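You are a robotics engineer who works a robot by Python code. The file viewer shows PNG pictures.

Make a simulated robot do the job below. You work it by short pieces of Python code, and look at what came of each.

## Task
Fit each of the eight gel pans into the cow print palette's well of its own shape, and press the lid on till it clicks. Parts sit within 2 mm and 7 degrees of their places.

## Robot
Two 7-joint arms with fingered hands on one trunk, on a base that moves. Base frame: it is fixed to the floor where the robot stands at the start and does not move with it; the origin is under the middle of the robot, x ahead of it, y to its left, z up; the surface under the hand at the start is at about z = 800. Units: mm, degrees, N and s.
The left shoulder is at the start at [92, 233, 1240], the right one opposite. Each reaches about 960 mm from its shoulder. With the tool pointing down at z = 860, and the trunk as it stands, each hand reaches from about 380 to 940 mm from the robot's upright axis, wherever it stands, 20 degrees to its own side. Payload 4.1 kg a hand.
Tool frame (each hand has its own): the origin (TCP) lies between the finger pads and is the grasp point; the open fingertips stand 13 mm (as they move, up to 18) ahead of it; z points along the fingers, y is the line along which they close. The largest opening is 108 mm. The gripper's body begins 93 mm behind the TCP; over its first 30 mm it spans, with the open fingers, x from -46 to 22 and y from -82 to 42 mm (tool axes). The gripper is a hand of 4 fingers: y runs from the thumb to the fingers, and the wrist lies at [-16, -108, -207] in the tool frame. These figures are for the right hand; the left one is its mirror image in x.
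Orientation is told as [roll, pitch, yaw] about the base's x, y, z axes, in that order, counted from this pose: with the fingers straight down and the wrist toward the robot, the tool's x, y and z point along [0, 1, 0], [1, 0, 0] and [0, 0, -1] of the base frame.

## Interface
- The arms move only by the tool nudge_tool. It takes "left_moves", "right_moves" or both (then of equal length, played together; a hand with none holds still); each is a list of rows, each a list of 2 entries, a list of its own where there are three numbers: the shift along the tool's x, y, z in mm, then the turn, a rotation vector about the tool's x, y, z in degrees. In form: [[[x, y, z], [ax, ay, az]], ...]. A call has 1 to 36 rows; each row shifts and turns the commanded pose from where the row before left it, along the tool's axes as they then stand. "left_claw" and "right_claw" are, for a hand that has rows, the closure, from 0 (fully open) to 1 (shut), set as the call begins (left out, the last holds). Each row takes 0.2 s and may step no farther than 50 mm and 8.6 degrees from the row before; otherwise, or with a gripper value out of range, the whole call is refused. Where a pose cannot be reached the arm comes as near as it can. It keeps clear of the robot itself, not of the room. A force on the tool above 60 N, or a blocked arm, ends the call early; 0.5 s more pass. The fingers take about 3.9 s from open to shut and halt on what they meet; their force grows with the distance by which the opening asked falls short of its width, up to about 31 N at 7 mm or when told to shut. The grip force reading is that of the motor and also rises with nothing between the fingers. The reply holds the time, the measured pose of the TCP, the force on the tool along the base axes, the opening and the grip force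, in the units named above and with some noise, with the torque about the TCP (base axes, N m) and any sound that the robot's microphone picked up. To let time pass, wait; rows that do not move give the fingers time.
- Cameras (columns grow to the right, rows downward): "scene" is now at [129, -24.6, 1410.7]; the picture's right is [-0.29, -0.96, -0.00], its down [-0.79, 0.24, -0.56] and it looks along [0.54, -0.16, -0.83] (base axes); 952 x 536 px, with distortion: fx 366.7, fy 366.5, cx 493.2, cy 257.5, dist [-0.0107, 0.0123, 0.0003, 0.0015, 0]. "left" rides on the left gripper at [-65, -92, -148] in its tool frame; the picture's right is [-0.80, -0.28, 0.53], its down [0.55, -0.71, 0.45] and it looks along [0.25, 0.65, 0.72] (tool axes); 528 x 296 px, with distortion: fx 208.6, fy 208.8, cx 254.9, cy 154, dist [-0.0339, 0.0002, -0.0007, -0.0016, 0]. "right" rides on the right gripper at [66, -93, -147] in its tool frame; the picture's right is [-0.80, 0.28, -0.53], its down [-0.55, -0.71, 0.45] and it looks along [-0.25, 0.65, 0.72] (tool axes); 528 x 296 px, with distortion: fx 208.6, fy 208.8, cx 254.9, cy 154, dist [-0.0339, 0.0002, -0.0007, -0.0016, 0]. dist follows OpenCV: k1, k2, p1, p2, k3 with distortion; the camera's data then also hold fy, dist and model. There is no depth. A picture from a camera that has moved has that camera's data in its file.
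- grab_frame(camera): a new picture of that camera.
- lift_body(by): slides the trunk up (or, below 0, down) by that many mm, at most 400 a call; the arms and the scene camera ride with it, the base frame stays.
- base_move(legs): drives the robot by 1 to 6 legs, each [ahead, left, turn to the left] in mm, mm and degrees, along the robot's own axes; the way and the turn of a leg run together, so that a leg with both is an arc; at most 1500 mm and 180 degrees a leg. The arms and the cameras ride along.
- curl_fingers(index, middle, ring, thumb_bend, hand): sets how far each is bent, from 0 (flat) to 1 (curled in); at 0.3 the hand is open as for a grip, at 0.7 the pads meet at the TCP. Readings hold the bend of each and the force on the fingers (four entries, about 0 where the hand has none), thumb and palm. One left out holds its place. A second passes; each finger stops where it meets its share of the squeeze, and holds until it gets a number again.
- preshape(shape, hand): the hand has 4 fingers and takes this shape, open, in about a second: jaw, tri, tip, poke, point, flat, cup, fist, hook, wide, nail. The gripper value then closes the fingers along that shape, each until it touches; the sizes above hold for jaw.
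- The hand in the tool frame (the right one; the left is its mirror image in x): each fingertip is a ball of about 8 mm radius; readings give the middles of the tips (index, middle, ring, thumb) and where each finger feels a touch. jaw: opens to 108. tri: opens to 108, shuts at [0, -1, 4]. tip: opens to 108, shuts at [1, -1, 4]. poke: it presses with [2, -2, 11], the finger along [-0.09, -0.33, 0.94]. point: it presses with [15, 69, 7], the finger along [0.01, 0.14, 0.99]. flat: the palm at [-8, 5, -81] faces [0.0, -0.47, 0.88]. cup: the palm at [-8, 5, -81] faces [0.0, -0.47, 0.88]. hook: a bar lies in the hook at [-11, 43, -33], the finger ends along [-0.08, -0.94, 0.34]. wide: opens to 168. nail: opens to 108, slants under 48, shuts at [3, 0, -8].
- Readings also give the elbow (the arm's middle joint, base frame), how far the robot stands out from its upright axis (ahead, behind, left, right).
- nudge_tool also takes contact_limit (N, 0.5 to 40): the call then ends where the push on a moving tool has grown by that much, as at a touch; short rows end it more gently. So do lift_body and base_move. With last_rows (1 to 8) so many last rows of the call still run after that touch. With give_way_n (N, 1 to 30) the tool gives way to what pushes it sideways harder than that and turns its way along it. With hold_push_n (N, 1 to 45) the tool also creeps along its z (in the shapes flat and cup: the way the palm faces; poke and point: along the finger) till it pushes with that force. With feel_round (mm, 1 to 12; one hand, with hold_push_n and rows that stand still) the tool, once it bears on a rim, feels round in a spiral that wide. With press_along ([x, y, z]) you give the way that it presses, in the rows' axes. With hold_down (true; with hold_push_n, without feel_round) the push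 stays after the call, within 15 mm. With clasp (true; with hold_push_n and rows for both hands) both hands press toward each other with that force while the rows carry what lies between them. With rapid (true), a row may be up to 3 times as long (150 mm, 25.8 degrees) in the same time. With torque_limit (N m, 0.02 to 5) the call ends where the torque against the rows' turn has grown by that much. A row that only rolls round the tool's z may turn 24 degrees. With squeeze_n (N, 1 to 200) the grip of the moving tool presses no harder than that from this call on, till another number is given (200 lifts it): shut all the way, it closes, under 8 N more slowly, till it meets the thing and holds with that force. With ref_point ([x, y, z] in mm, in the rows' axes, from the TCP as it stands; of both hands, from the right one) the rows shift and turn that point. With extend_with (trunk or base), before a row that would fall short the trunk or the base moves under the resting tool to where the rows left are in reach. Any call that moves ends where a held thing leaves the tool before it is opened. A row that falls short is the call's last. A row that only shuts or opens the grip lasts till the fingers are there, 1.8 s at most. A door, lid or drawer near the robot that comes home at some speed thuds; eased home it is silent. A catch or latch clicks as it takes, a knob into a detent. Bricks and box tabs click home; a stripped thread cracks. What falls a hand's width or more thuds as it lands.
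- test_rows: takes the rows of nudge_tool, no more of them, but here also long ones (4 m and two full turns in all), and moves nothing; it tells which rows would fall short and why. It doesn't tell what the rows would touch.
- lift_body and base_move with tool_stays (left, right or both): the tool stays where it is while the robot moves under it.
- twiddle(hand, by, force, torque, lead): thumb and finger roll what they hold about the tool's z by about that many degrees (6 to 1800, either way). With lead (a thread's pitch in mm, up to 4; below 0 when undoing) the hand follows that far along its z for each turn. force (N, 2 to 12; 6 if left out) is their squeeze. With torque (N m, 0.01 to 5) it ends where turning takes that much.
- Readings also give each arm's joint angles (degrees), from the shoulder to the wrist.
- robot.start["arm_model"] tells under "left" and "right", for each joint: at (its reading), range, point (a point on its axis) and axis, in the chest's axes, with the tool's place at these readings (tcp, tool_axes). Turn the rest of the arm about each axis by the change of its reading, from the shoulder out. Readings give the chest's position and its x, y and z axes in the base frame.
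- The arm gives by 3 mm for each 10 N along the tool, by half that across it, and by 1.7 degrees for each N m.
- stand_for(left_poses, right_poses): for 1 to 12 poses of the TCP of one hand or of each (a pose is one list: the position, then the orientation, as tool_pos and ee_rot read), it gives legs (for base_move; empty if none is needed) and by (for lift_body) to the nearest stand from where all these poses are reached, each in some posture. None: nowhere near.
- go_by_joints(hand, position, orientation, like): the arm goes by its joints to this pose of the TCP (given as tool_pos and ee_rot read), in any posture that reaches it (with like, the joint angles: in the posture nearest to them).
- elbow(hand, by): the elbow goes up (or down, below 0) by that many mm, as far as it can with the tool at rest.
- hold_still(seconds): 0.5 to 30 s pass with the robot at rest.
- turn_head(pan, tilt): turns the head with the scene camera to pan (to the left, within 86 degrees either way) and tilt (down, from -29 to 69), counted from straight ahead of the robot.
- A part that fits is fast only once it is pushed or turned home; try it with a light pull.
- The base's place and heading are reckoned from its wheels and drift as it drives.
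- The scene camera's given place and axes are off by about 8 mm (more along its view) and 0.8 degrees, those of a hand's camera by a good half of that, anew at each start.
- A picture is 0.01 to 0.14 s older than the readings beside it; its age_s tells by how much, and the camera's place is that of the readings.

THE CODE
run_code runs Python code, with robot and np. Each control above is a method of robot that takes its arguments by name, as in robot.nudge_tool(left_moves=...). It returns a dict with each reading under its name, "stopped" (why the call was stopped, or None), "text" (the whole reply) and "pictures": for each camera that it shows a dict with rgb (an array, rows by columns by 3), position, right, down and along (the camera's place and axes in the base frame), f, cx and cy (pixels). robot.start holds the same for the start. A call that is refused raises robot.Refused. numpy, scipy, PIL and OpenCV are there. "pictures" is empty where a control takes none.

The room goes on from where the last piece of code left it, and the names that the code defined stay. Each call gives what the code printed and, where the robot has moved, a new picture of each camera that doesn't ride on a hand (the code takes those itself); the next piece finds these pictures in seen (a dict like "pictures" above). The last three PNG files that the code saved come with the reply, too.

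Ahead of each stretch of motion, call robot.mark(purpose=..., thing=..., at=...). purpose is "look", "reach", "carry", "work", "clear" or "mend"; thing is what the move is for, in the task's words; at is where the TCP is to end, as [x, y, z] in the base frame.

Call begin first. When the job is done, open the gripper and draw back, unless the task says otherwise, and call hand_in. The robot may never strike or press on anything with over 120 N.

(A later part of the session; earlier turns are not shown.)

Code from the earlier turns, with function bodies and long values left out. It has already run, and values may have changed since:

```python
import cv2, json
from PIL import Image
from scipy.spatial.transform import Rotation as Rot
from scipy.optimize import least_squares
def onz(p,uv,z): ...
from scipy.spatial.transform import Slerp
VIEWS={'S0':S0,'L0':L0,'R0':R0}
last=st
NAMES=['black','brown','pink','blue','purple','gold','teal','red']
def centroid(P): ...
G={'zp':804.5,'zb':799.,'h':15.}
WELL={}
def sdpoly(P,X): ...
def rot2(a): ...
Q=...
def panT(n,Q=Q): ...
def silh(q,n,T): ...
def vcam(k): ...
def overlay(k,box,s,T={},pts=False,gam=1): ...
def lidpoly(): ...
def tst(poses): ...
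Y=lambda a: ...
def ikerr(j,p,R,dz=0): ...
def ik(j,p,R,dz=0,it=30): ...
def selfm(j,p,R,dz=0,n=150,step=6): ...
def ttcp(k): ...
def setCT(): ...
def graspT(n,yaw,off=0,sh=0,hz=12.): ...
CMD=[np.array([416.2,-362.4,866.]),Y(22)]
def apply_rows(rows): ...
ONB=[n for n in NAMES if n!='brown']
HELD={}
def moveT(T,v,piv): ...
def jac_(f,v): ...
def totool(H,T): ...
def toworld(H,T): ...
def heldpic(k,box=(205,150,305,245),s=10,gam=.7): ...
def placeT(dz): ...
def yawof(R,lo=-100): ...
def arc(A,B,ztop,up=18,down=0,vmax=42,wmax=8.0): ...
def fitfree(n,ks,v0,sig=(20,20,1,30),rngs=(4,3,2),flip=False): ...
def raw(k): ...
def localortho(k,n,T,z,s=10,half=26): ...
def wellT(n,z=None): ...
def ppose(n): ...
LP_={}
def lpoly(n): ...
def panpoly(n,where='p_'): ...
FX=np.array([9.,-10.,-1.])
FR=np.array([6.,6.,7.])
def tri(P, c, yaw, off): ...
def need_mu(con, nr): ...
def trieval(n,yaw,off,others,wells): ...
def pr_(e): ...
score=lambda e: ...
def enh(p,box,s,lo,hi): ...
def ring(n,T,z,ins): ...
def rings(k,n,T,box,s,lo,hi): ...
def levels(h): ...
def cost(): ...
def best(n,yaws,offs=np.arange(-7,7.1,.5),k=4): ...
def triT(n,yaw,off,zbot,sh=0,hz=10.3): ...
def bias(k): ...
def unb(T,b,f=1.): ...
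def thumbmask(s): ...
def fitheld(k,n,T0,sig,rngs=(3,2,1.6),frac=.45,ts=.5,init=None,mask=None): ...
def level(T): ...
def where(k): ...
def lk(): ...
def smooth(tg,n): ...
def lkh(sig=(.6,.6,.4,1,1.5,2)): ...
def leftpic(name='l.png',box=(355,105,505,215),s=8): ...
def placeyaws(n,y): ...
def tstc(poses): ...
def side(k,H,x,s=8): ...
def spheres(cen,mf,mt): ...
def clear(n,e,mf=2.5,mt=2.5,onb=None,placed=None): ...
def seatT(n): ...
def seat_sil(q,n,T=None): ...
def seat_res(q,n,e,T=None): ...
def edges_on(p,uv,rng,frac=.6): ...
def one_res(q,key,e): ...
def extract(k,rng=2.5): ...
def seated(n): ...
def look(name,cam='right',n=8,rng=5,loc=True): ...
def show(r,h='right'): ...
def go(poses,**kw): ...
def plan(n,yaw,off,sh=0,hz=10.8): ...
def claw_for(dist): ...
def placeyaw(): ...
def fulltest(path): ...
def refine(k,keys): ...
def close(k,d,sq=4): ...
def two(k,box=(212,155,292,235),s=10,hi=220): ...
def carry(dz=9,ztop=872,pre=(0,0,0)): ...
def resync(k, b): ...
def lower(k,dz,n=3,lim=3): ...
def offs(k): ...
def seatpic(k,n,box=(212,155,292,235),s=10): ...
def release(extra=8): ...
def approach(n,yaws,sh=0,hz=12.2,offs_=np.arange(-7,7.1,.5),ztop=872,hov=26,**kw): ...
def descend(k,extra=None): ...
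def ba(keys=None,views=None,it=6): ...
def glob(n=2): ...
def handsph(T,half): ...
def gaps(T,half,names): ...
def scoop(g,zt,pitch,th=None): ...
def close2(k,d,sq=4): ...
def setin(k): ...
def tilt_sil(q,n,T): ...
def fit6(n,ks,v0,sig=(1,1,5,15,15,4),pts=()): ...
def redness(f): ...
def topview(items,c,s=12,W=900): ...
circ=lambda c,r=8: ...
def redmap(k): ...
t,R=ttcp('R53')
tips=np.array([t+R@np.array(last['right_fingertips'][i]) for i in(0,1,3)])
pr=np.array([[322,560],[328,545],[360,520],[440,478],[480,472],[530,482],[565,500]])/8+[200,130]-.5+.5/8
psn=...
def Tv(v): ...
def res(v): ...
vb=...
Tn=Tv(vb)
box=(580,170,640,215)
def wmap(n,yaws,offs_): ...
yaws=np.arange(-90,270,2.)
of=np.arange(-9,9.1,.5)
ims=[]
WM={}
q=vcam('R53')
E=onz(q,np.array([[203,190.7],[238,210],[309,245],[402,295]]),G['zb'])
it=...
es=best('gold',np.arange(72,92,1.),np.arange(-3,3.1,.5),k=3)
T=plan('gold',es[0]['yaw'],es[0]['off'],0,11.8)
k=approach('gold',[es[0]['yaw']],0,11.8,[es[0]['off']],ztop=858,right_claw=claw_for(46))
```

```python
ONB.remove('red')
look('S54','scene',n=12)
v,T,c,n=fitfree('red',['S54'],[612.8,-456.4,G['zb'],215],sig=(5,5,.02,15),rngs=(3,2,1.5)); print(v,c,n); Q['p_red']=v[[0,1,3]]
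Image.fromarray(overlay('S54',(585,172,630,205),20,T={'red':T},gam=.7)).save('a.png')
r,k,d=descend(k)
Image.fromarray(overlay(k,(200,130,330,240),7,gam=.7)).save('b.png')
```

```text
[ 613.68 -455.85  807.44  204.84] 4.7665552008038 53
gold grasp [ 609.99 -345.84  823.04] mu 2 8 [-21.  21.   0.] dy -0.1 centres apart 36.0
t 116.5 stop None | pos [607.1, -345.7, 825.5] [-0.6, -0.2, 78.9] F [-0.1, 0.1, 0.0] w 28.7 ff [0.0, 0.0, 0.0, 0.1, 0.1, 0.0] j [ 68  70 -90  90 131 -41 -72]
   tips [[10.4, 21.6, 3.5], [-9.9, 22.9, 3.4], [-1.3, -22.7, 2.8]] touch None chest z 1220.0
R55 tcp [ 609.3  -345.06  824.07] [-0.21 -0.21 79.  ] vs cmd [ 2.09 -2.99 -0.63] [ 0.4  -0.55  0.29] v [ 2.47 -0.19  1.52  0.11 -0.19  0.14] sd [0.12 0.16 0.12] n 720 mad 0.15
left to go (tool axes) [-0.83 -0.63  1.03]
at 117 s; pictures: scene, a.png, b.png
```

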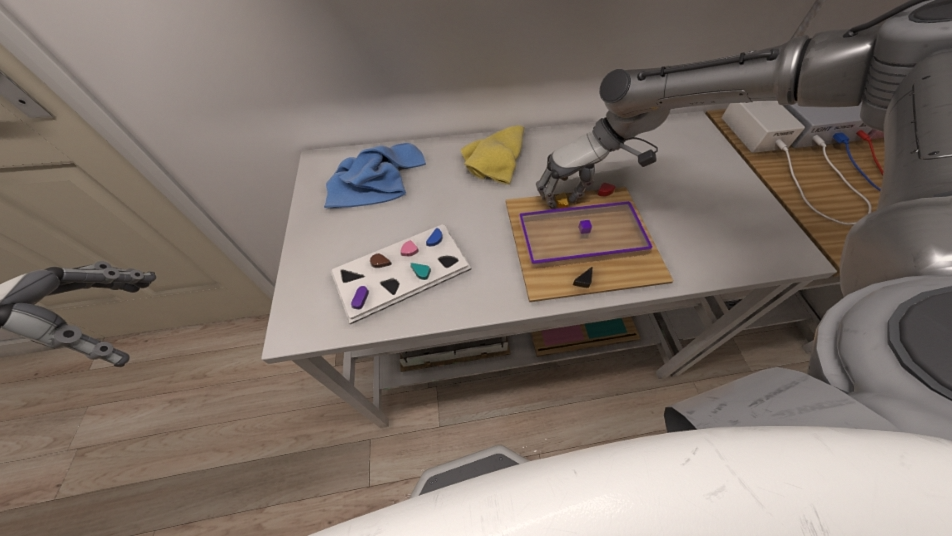

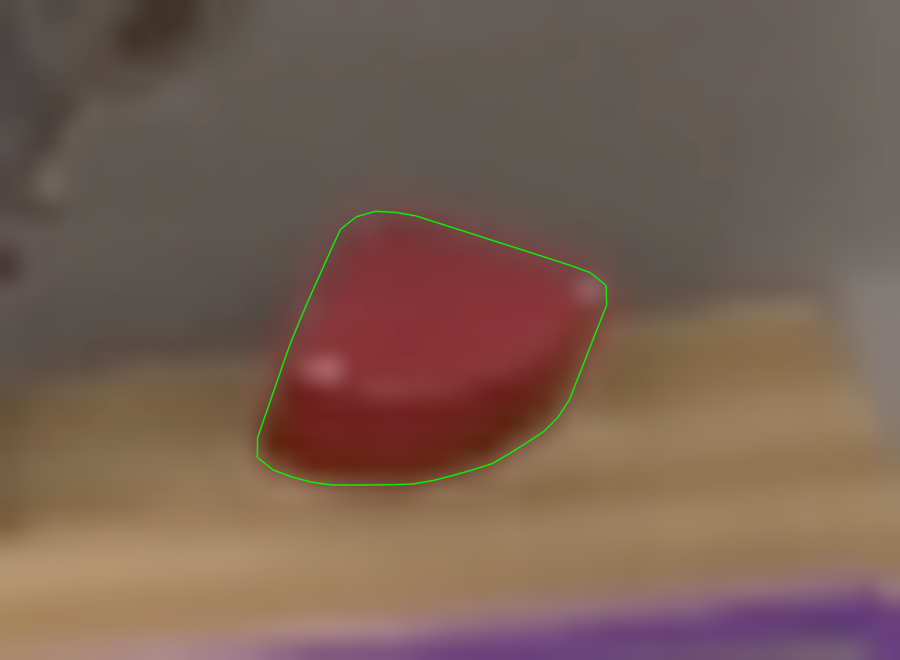

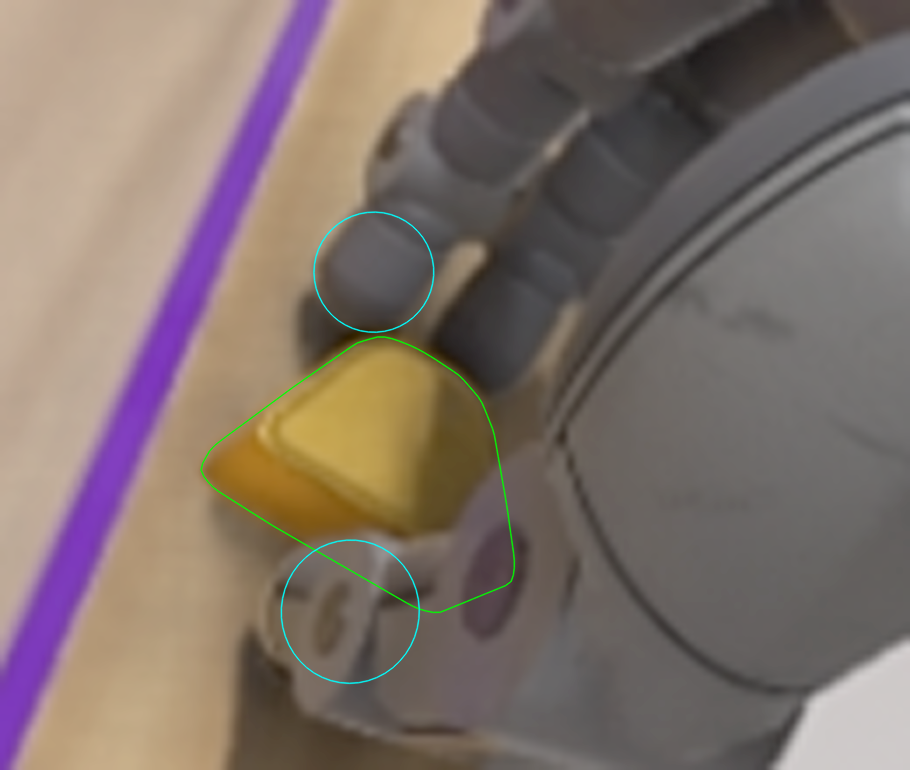

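```python
k=close(k,np.array([0,0,0.]))
Image.fromarray(two(k)).save('b.png')
```

```text
t 118.4 stop None | pos [606.9, -345.9, 825.5] [-0.6, -0.3, 78.9] F [-0.15, -0.07, 0.45] w 18.1 ff [1.4, 2.4, 0.1, 0.1, 4.0, 0.0] j [ 68  70 -90  90 131 -41 -72]
   tips [[9.1, 17.0, 3.7], [-9.1, 17.9, 4.1], [-0.9, -17.9, 3.8]] touch [[5.7, 10.7, 3.9], [-8.2, 11.7, 4.4], None, [-0.9, -11.9, 4.1]] chest z 1219.7
R56 tcp [ 609.15 -345.33  823.99] [-0.23 -0.23 79.01] vs cmd [ 1.94 -3.26 -0.7 ] [ 0.38 -0.57  0.3 ] v [ 2.53 -0.05  1.51  0.12 -0.2   0.15] sd [0.12 0.16 0.12] n 678 mad 0.14
R56 gold in hand: change [ 0.24 -1.13  0.1   0.1  -0.08 -0.13] sd [0.15 0.21 0.24 0.49 0.47 0.84] pts 64 mad 0.23 touch [-0.45  0.89 -0.56]
pan in hand [-0.63 -2.24 16.65]
at 118 s; pictures: scene, b.png
```

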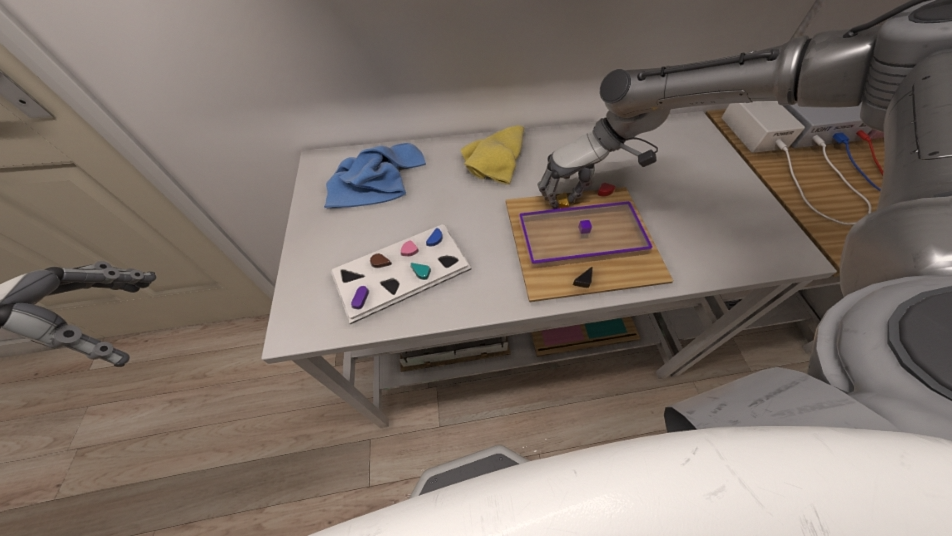

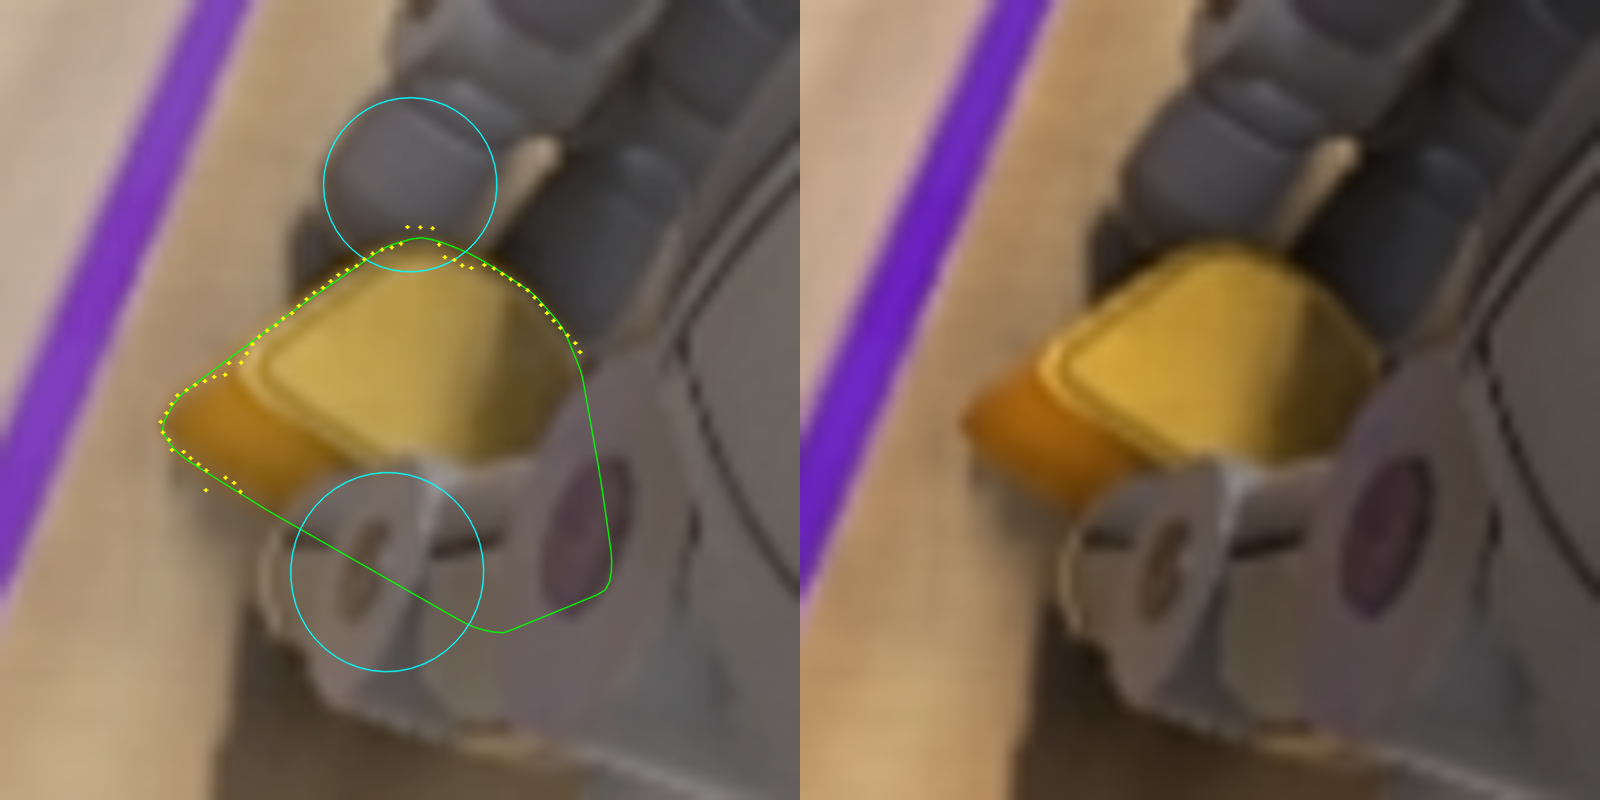

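```python
k=carry(dz=9,ztop=872,pre=(-2.5,5,1))
if k: print(offs(k))
```

```text
to [512.94  44.4  840.47] [ -0.15  -0.33 -59.24]
22
None
t 123.7 stop None | pos [511.1, 40.8, 842.6] [0.0, -0.3, -59.3] F [0.8, -0.4, 0.1] w 18.1 ff [1.5, 2.7, 0.0, 0.1, 4.1, 0.0] j [  79   14  -94  106   66 -110  170]
   tips [[9.1, 17.0, 3.7], [-9.1, 17.9, 4.1], [-0.9, -17.9, 3.8]] touch [[5.6, 12.0, 4.4], [-8.4, 11.9, 3.4], None, [-0.7, -12.1, 3.4]] chest z 1219.5
R57 tcp [516.43  38.06 843.14] [  0.08  -0.13 -59.17] vs cmd [ 3.5  -6.34  2.67] [0.23 0.2  0.06] v [-0.7  -5.94  3.54 -0.06 -0.23 -0.07] sd [0.32 0.32 0.14] n 671 mad 0.19
R57 gold in hand: change [ 0.64 -0.16  0.3  -0.23  0.25  1.36] sd [0.17 0.24 0.33 0.92 1.   0.85] pts 64 mad 0.28 touch [ 0.72  1.62 -0.55]
R57 pan from its well: dx,dy [ 1.6  -0.77] above rim 12.37 tilt [ 0.23 -0.43] yaw -1.29
[ 1.6  -0.77]
at 124 s; pictures: scene, b.png, r.png
```

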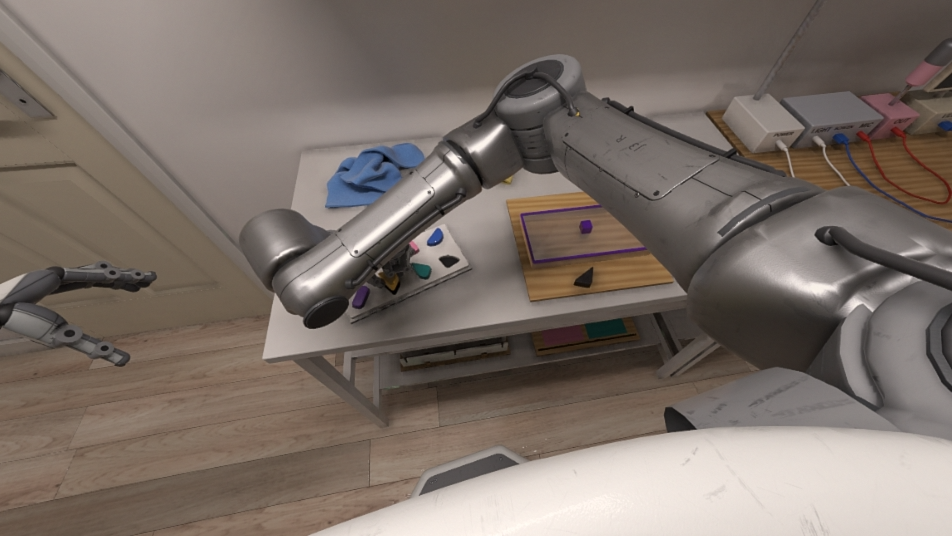

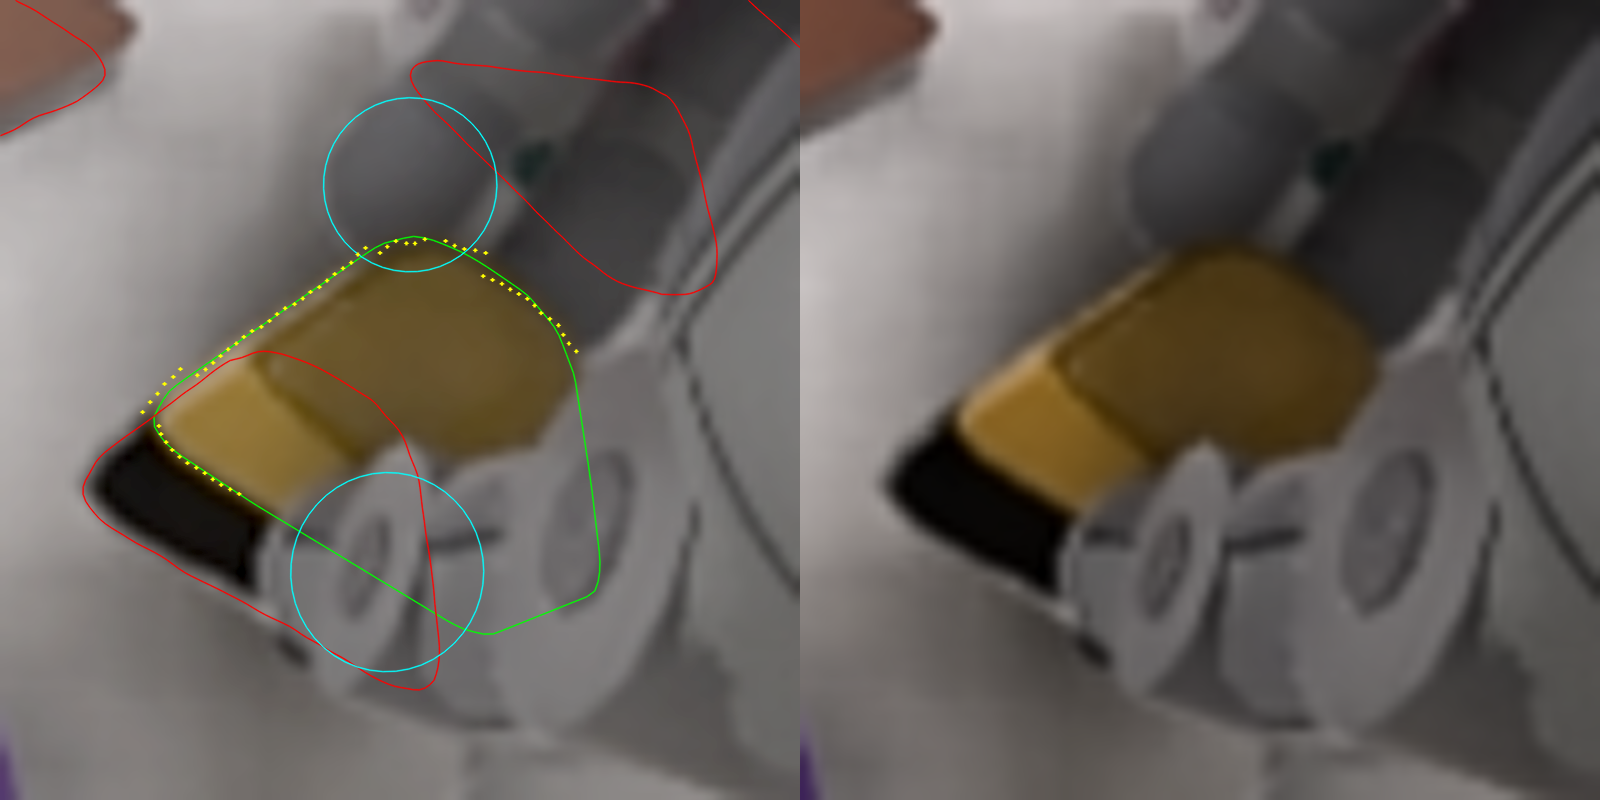

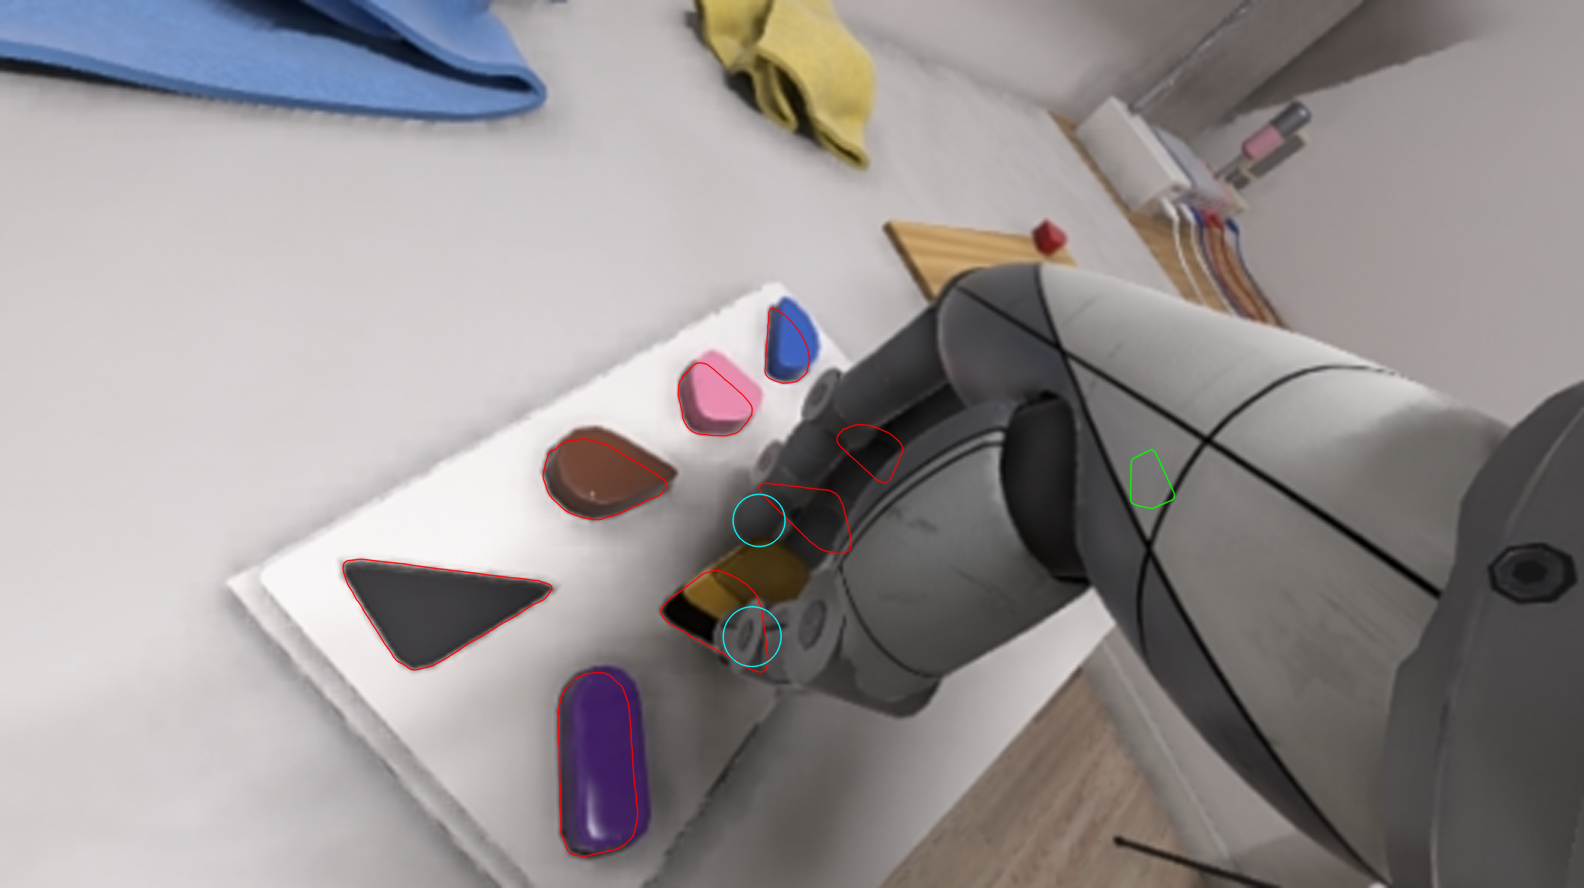

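```python
print(last['right joints allow a turn about the tool\'s z of'] if 'right joints allow a turn about the tool\'s z of' in last else [a for a in last if 'allow' in a])
T0,T1=HELD['T0'],HELD['T']; HELD['T']=((T0[0]+T1[0])/2,Slerp([0,1],Rot.from_matrix([T0[1],T1[1]]))(.5).as_matrix())
t,R=placeT(-2.3); it=[(WELL[n],(255,0,0)) for n in NAMES]
for i,e in((0,14),(1,14),(3,-10)):
    x=np.array(last['right_fingertips'][i]); it+=[(circ(t+R@x,6.5),(0,0,255)),(circ(t+R@(x+[0,e,0]),6.5),(0,160,0)),(circ(t+R@(x+[0,e+4*np.sign(e),0]),6.5),(0,200,200))]
Image.fromarray(topview(it,[520,35],6)).save('a.png'); leftpic()
```

```text
[0.0, -310.0]
at 124 s; pictures: a.png, l.png
```

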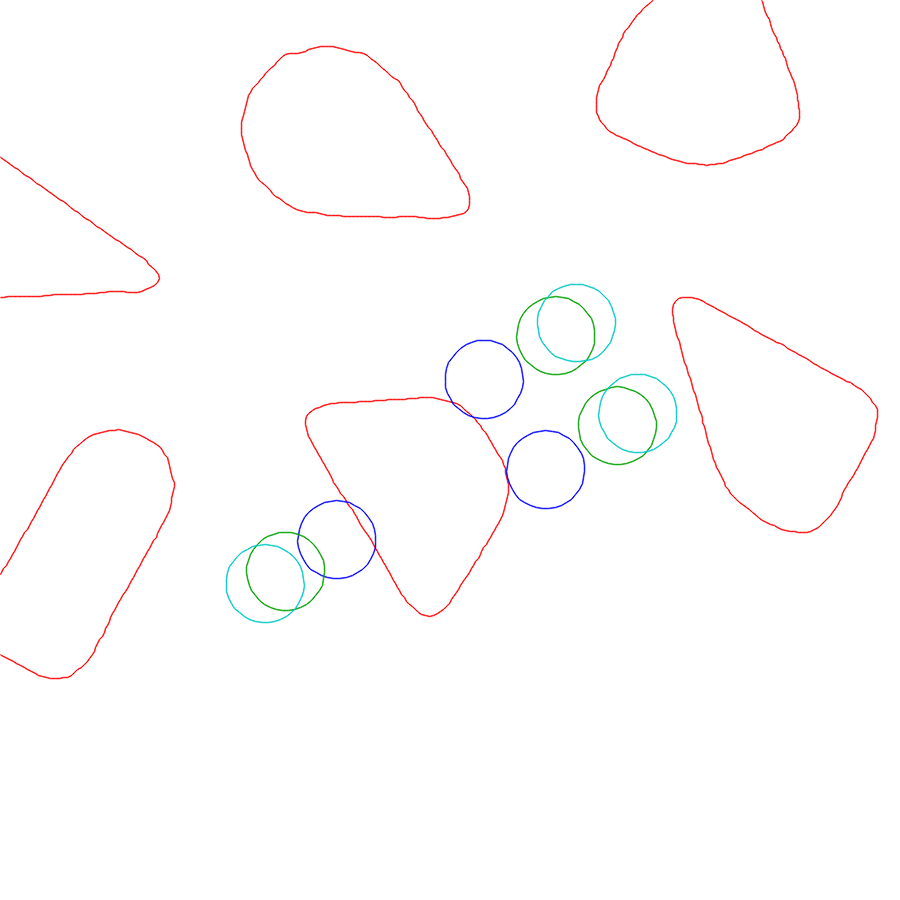

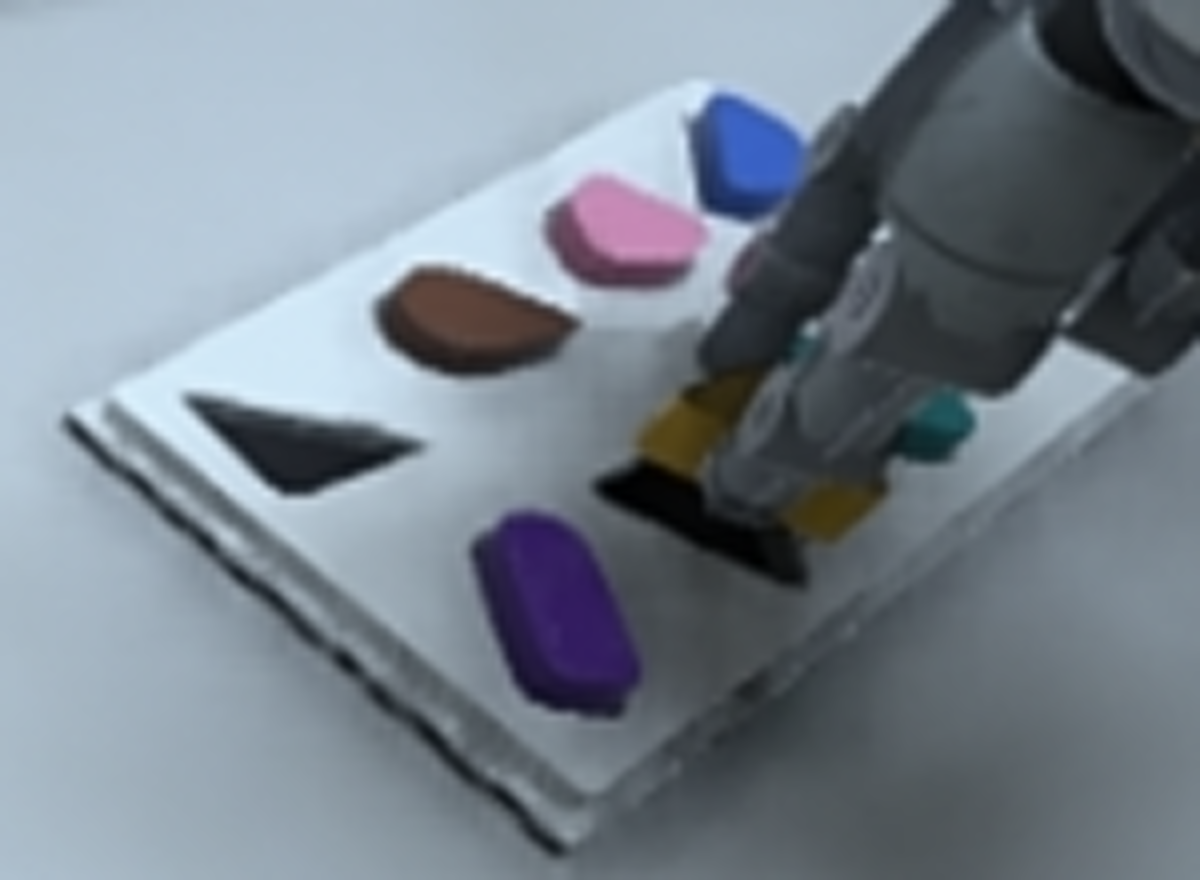

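```python
k=lower(k,.4,4); print(offs(k)); leftpic()
```

```text
t 125.0 stop None | pos [511.7, 41.4, 830.4] [-0.4, 0.0, -58.8] F [0.7, -0.5, 0.2] w 17.9 ff [1.4, 2.7, 0.0, 0.0, 4.0, 0.1] j [  80   13  -98  105   67 -106  171]
   tips [[9.1, 17.0, 3.7], [-9.3, 17.7, 3.9], [-0.9, -17.9, 3.8]] touch [[5.8, 11.9, 3.9], [-8.4, 11.8, 3.1], None, [-0.6, -12.2, 4.6]] chest z 1221.1
R58 tcp [516.24  40.55 830.36] [ -0.4    0.32 -58.67] vs cmd [ 4.52 -4.94  2.01] [ 0.1   0.73 -0.05] v [-1.63 -7.28  1.93 -0.14 -0.26 -0.18] sd [0.28 0.3  0.15] n 654 mad 0.2
R58 pan from its well: dx,dy [0.91 1.51] above rim -0.24 tilt [0.38 0.39] yaw -0.11
[0.91 1.51]
at 125 s; pictures: scene, b.png, l.png
```

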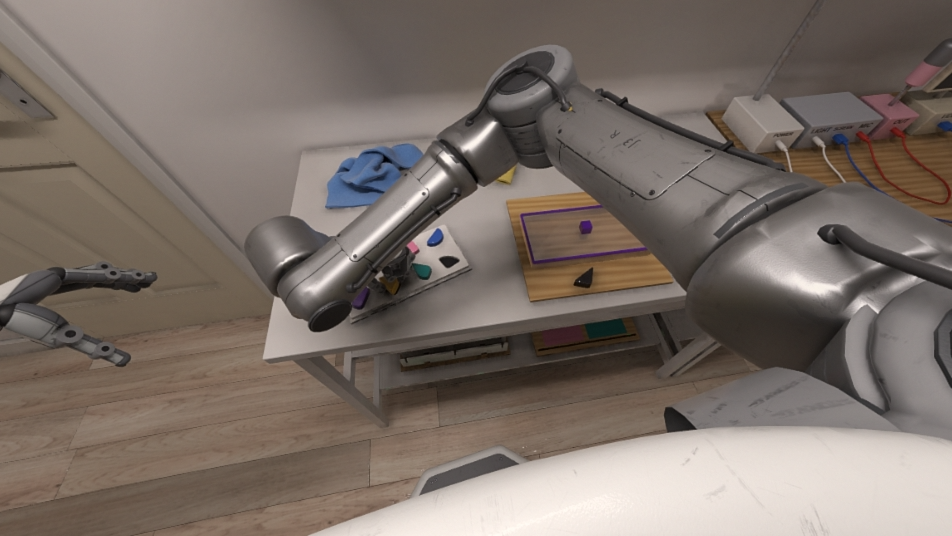

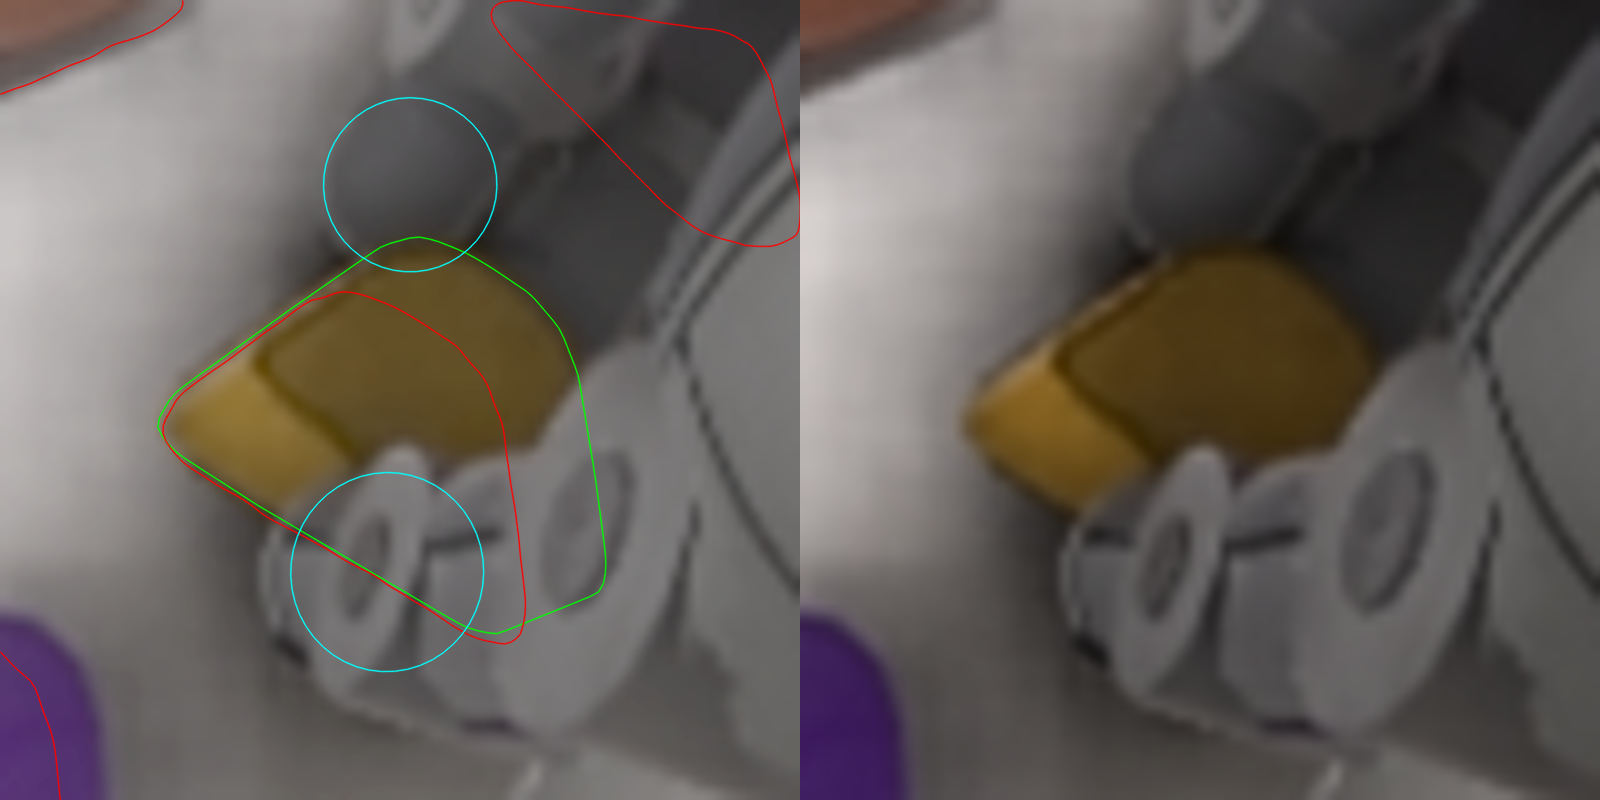

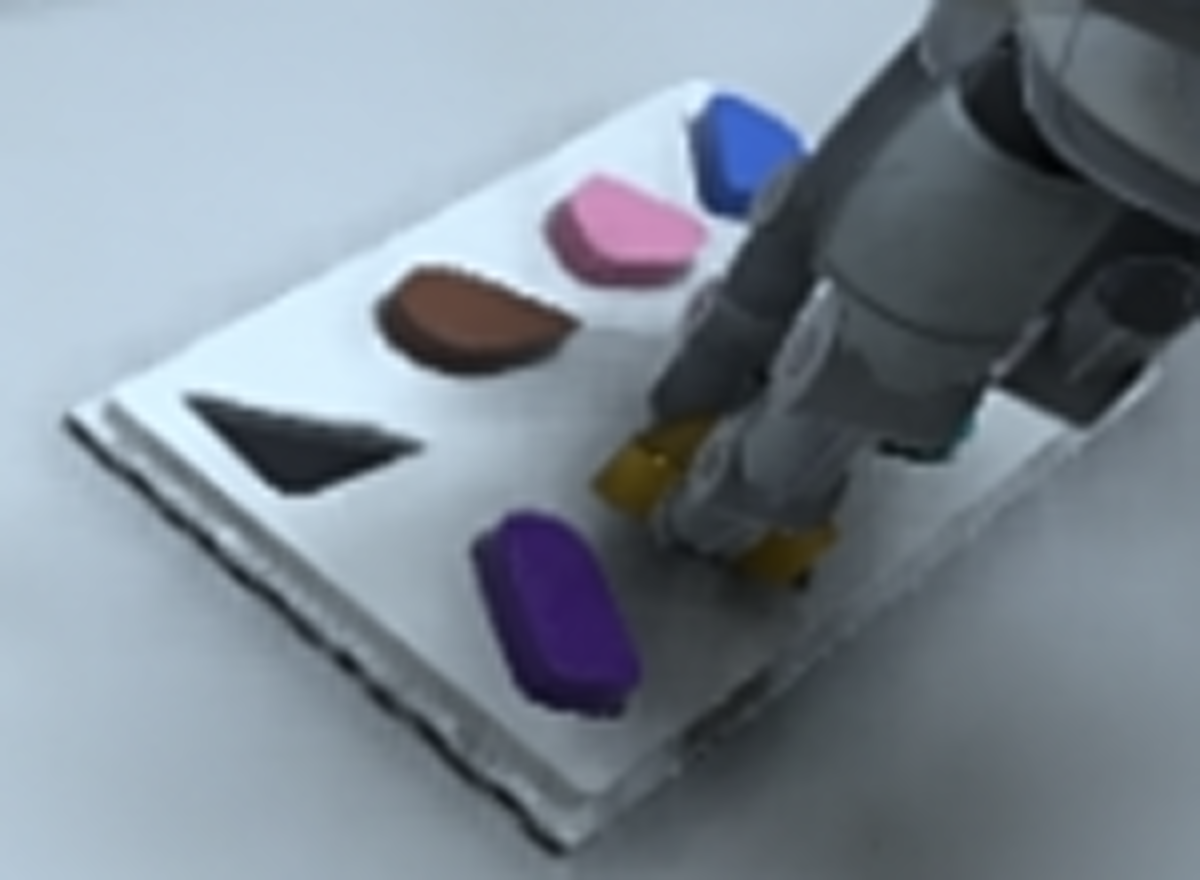

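```python
def shift(k,dz,lim=2.5,gain=1.0):
    d=-offs(k)*gain; r=go([(CMD[0]+[d[0],d[1],0],CMD[1]),(CMD[0]+[d[0],d[1],dz],CMD[1])],contact_limit=lim); b=bias(k); k=lk()
    where(k); Image.fromarray(two(k)).save('b.png'); return k
k=shift(k,-.9,gain=1.1); print(offs(k)); leftpic()
```

```text
t 125.9 stop None | pos [509.4, 40.1, 827.3] [-0.4, 0.0, -58.8] F [0.9, -0.2, 0.6] w 18.5 ff [1.7, 3.1, 0.1, 0.0, 4.2, 0.0] j [  80   13  -98  105   67 -106  171]
   tips [[9.1, 17.0, 3.7], [-9.3, 17.7, 3.9], [-1.4, -18.1, 3.2]] touch [[5.5, 12.2, 4.1], [-8.2, 11.5, 4.4], None, [-0.9, -11.4, 2.6]] chest z 1221.1
R59 tcp [515.15  38.59 828.76] [ -0.37   0.31 -58.65] vs cmd [ 4.43 -5.25  1.31] [ 0.13  0.71 -0.03] v [-1.13 -5.44  2.7  -0.14 -0.19 -0.22] sd [0.27 0.3  0.14] n 668 mad 0.19
R59 pan from its well: dx,dy [-0.16 -0.45] above rim -1.84 tilt [0.39 0.35] yaw -0.09
[-0.16 -0.45]
at 126 s; pictures: scene, b.png, l.png
```

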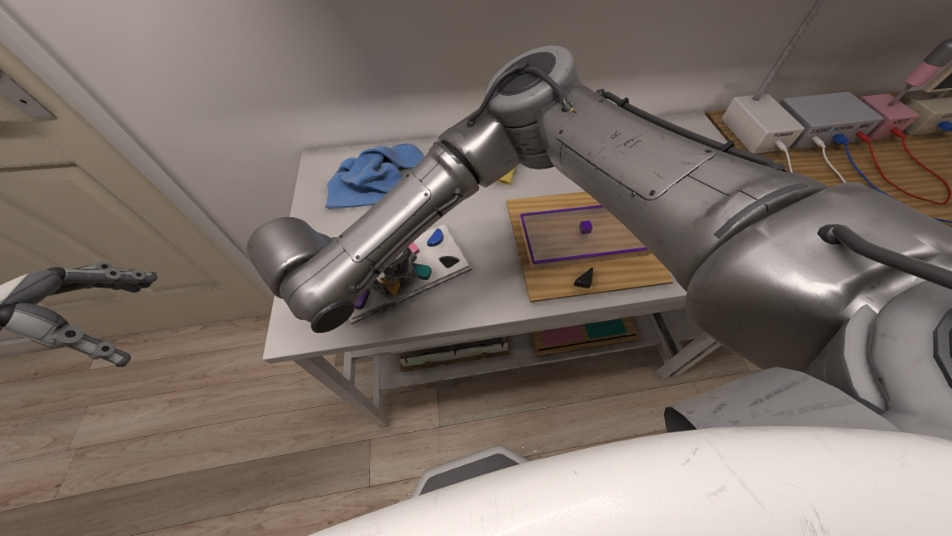

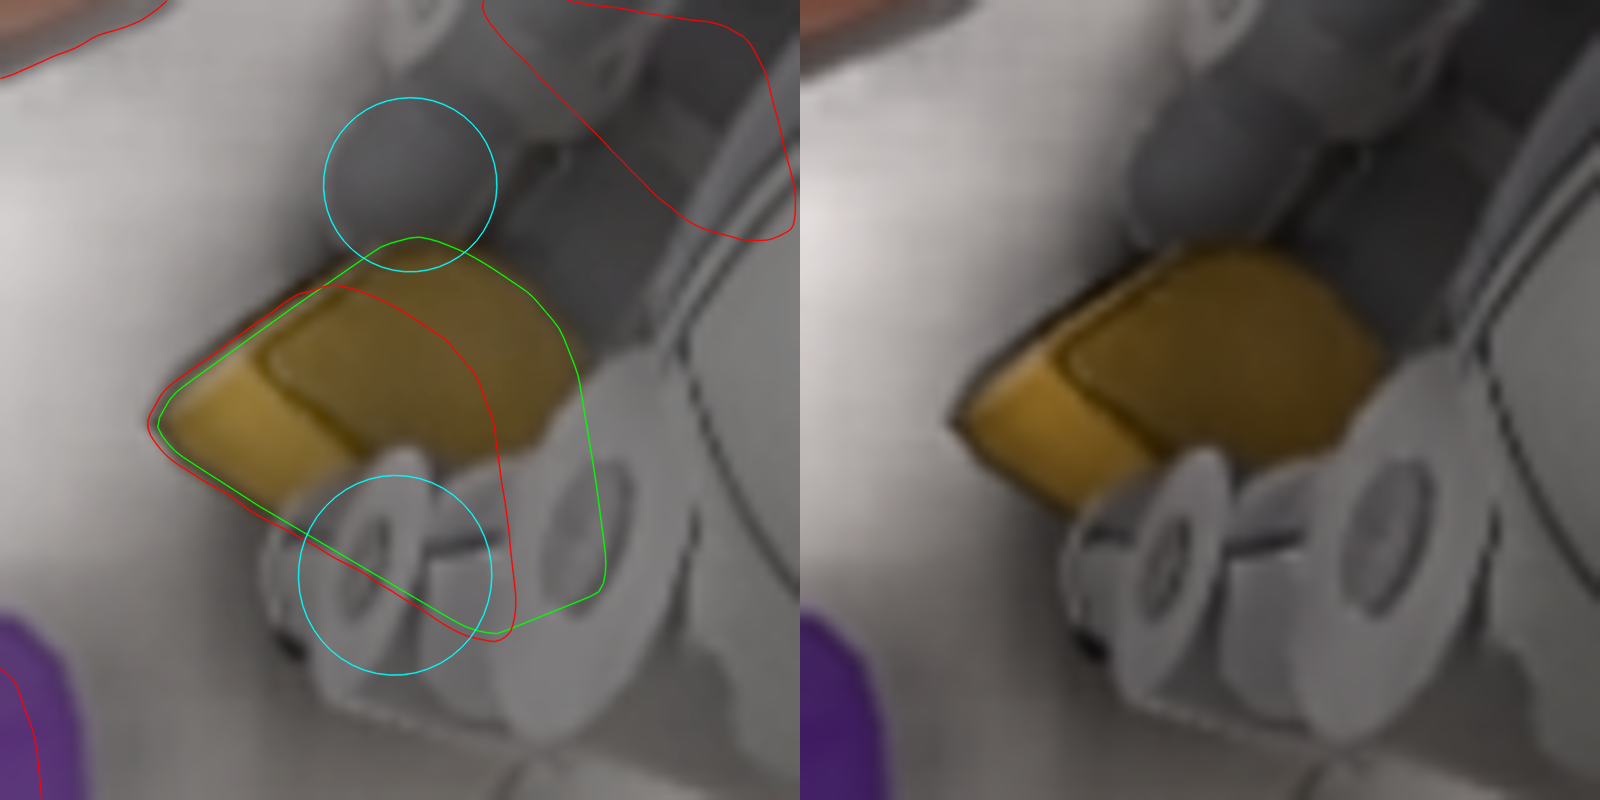

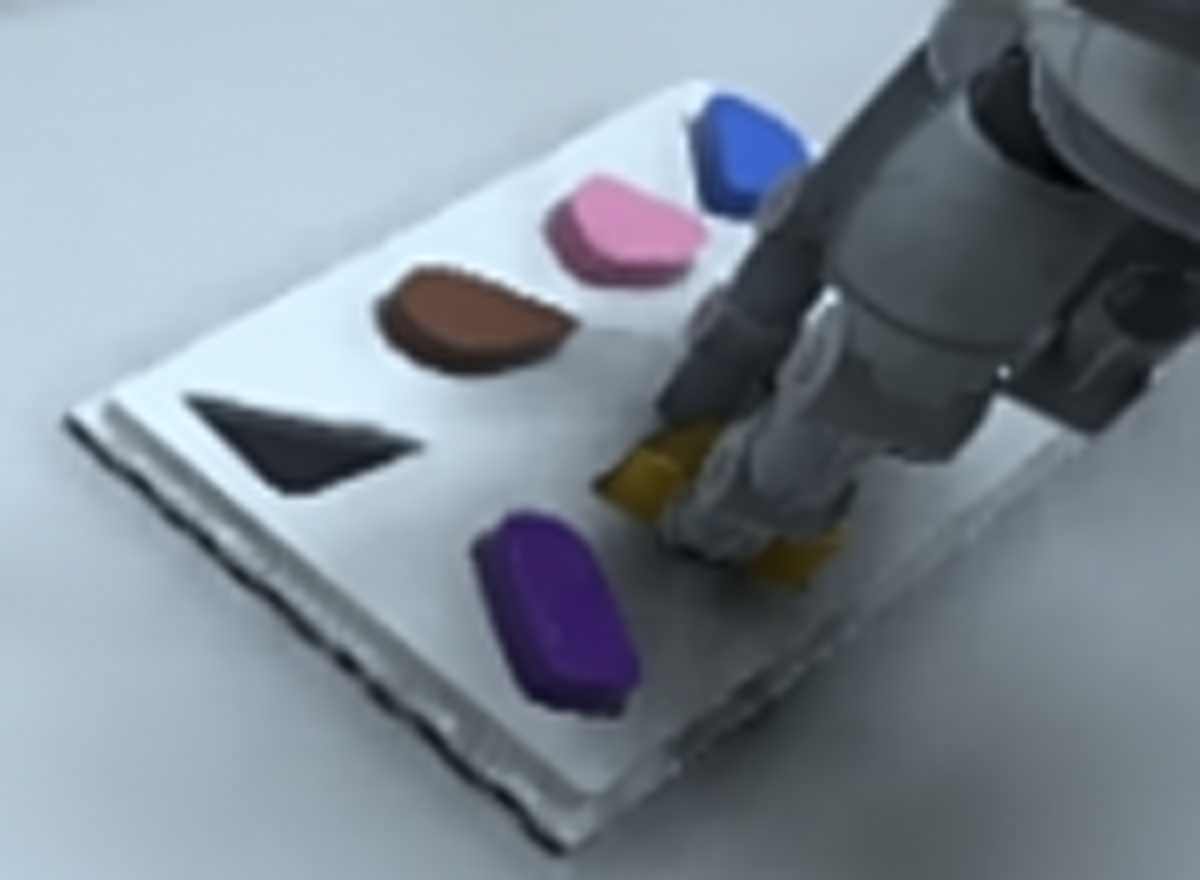

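```python
r=go([(CMD[0]+[.3,.4,-.5],CMD[1])],contact_limit=2.5); k=lk(); where(k); Image.fromarray(two(k)).save('b.png')
if np.linalg.norm(offs(k))<.55 and last['right_wrist_force'][2]<1.6: k=release(7)
```

```text
t 126.6 stop None | pos [509.9, 41.5, 828.1] [-0.4, 0.0, -58.8] F [1.0, -0.9, 1.7] w 17.6 ff [1.9, 3.3, 0.0, 0.0, 3.8, 0.0] j [  80   13  -98  105   67 -106  171]
   tips [[9.1, 17.0, 3.7], [-9.3, 17.7, 3.9], [-1.9, -18.1, 4.9]] touch [[6.4, 12.1, 3.6], [-8.6, 11.8, 3.9], None, [-1.3, -11.0, 4.3]] chest z 1221.1
R60 tcp [515.2   39.28 828.45] [ -0.3    0.22 -58.65] vs cmd [ 4.18 -4.96  1.5 ] [ 0.21  0.63 -0.04] v [-0.66 -6.37  2.32 -0.17 -0.13 -0.03] sd [0.27 0.3  0.14] n 669 mad 0.19
R60 pan from its well: dx,dy [-0.09  0.23] above rim -2.15 tilt [0.35 0.25] yaw -0.1
at 127 s; pictures: scene, b.png
```

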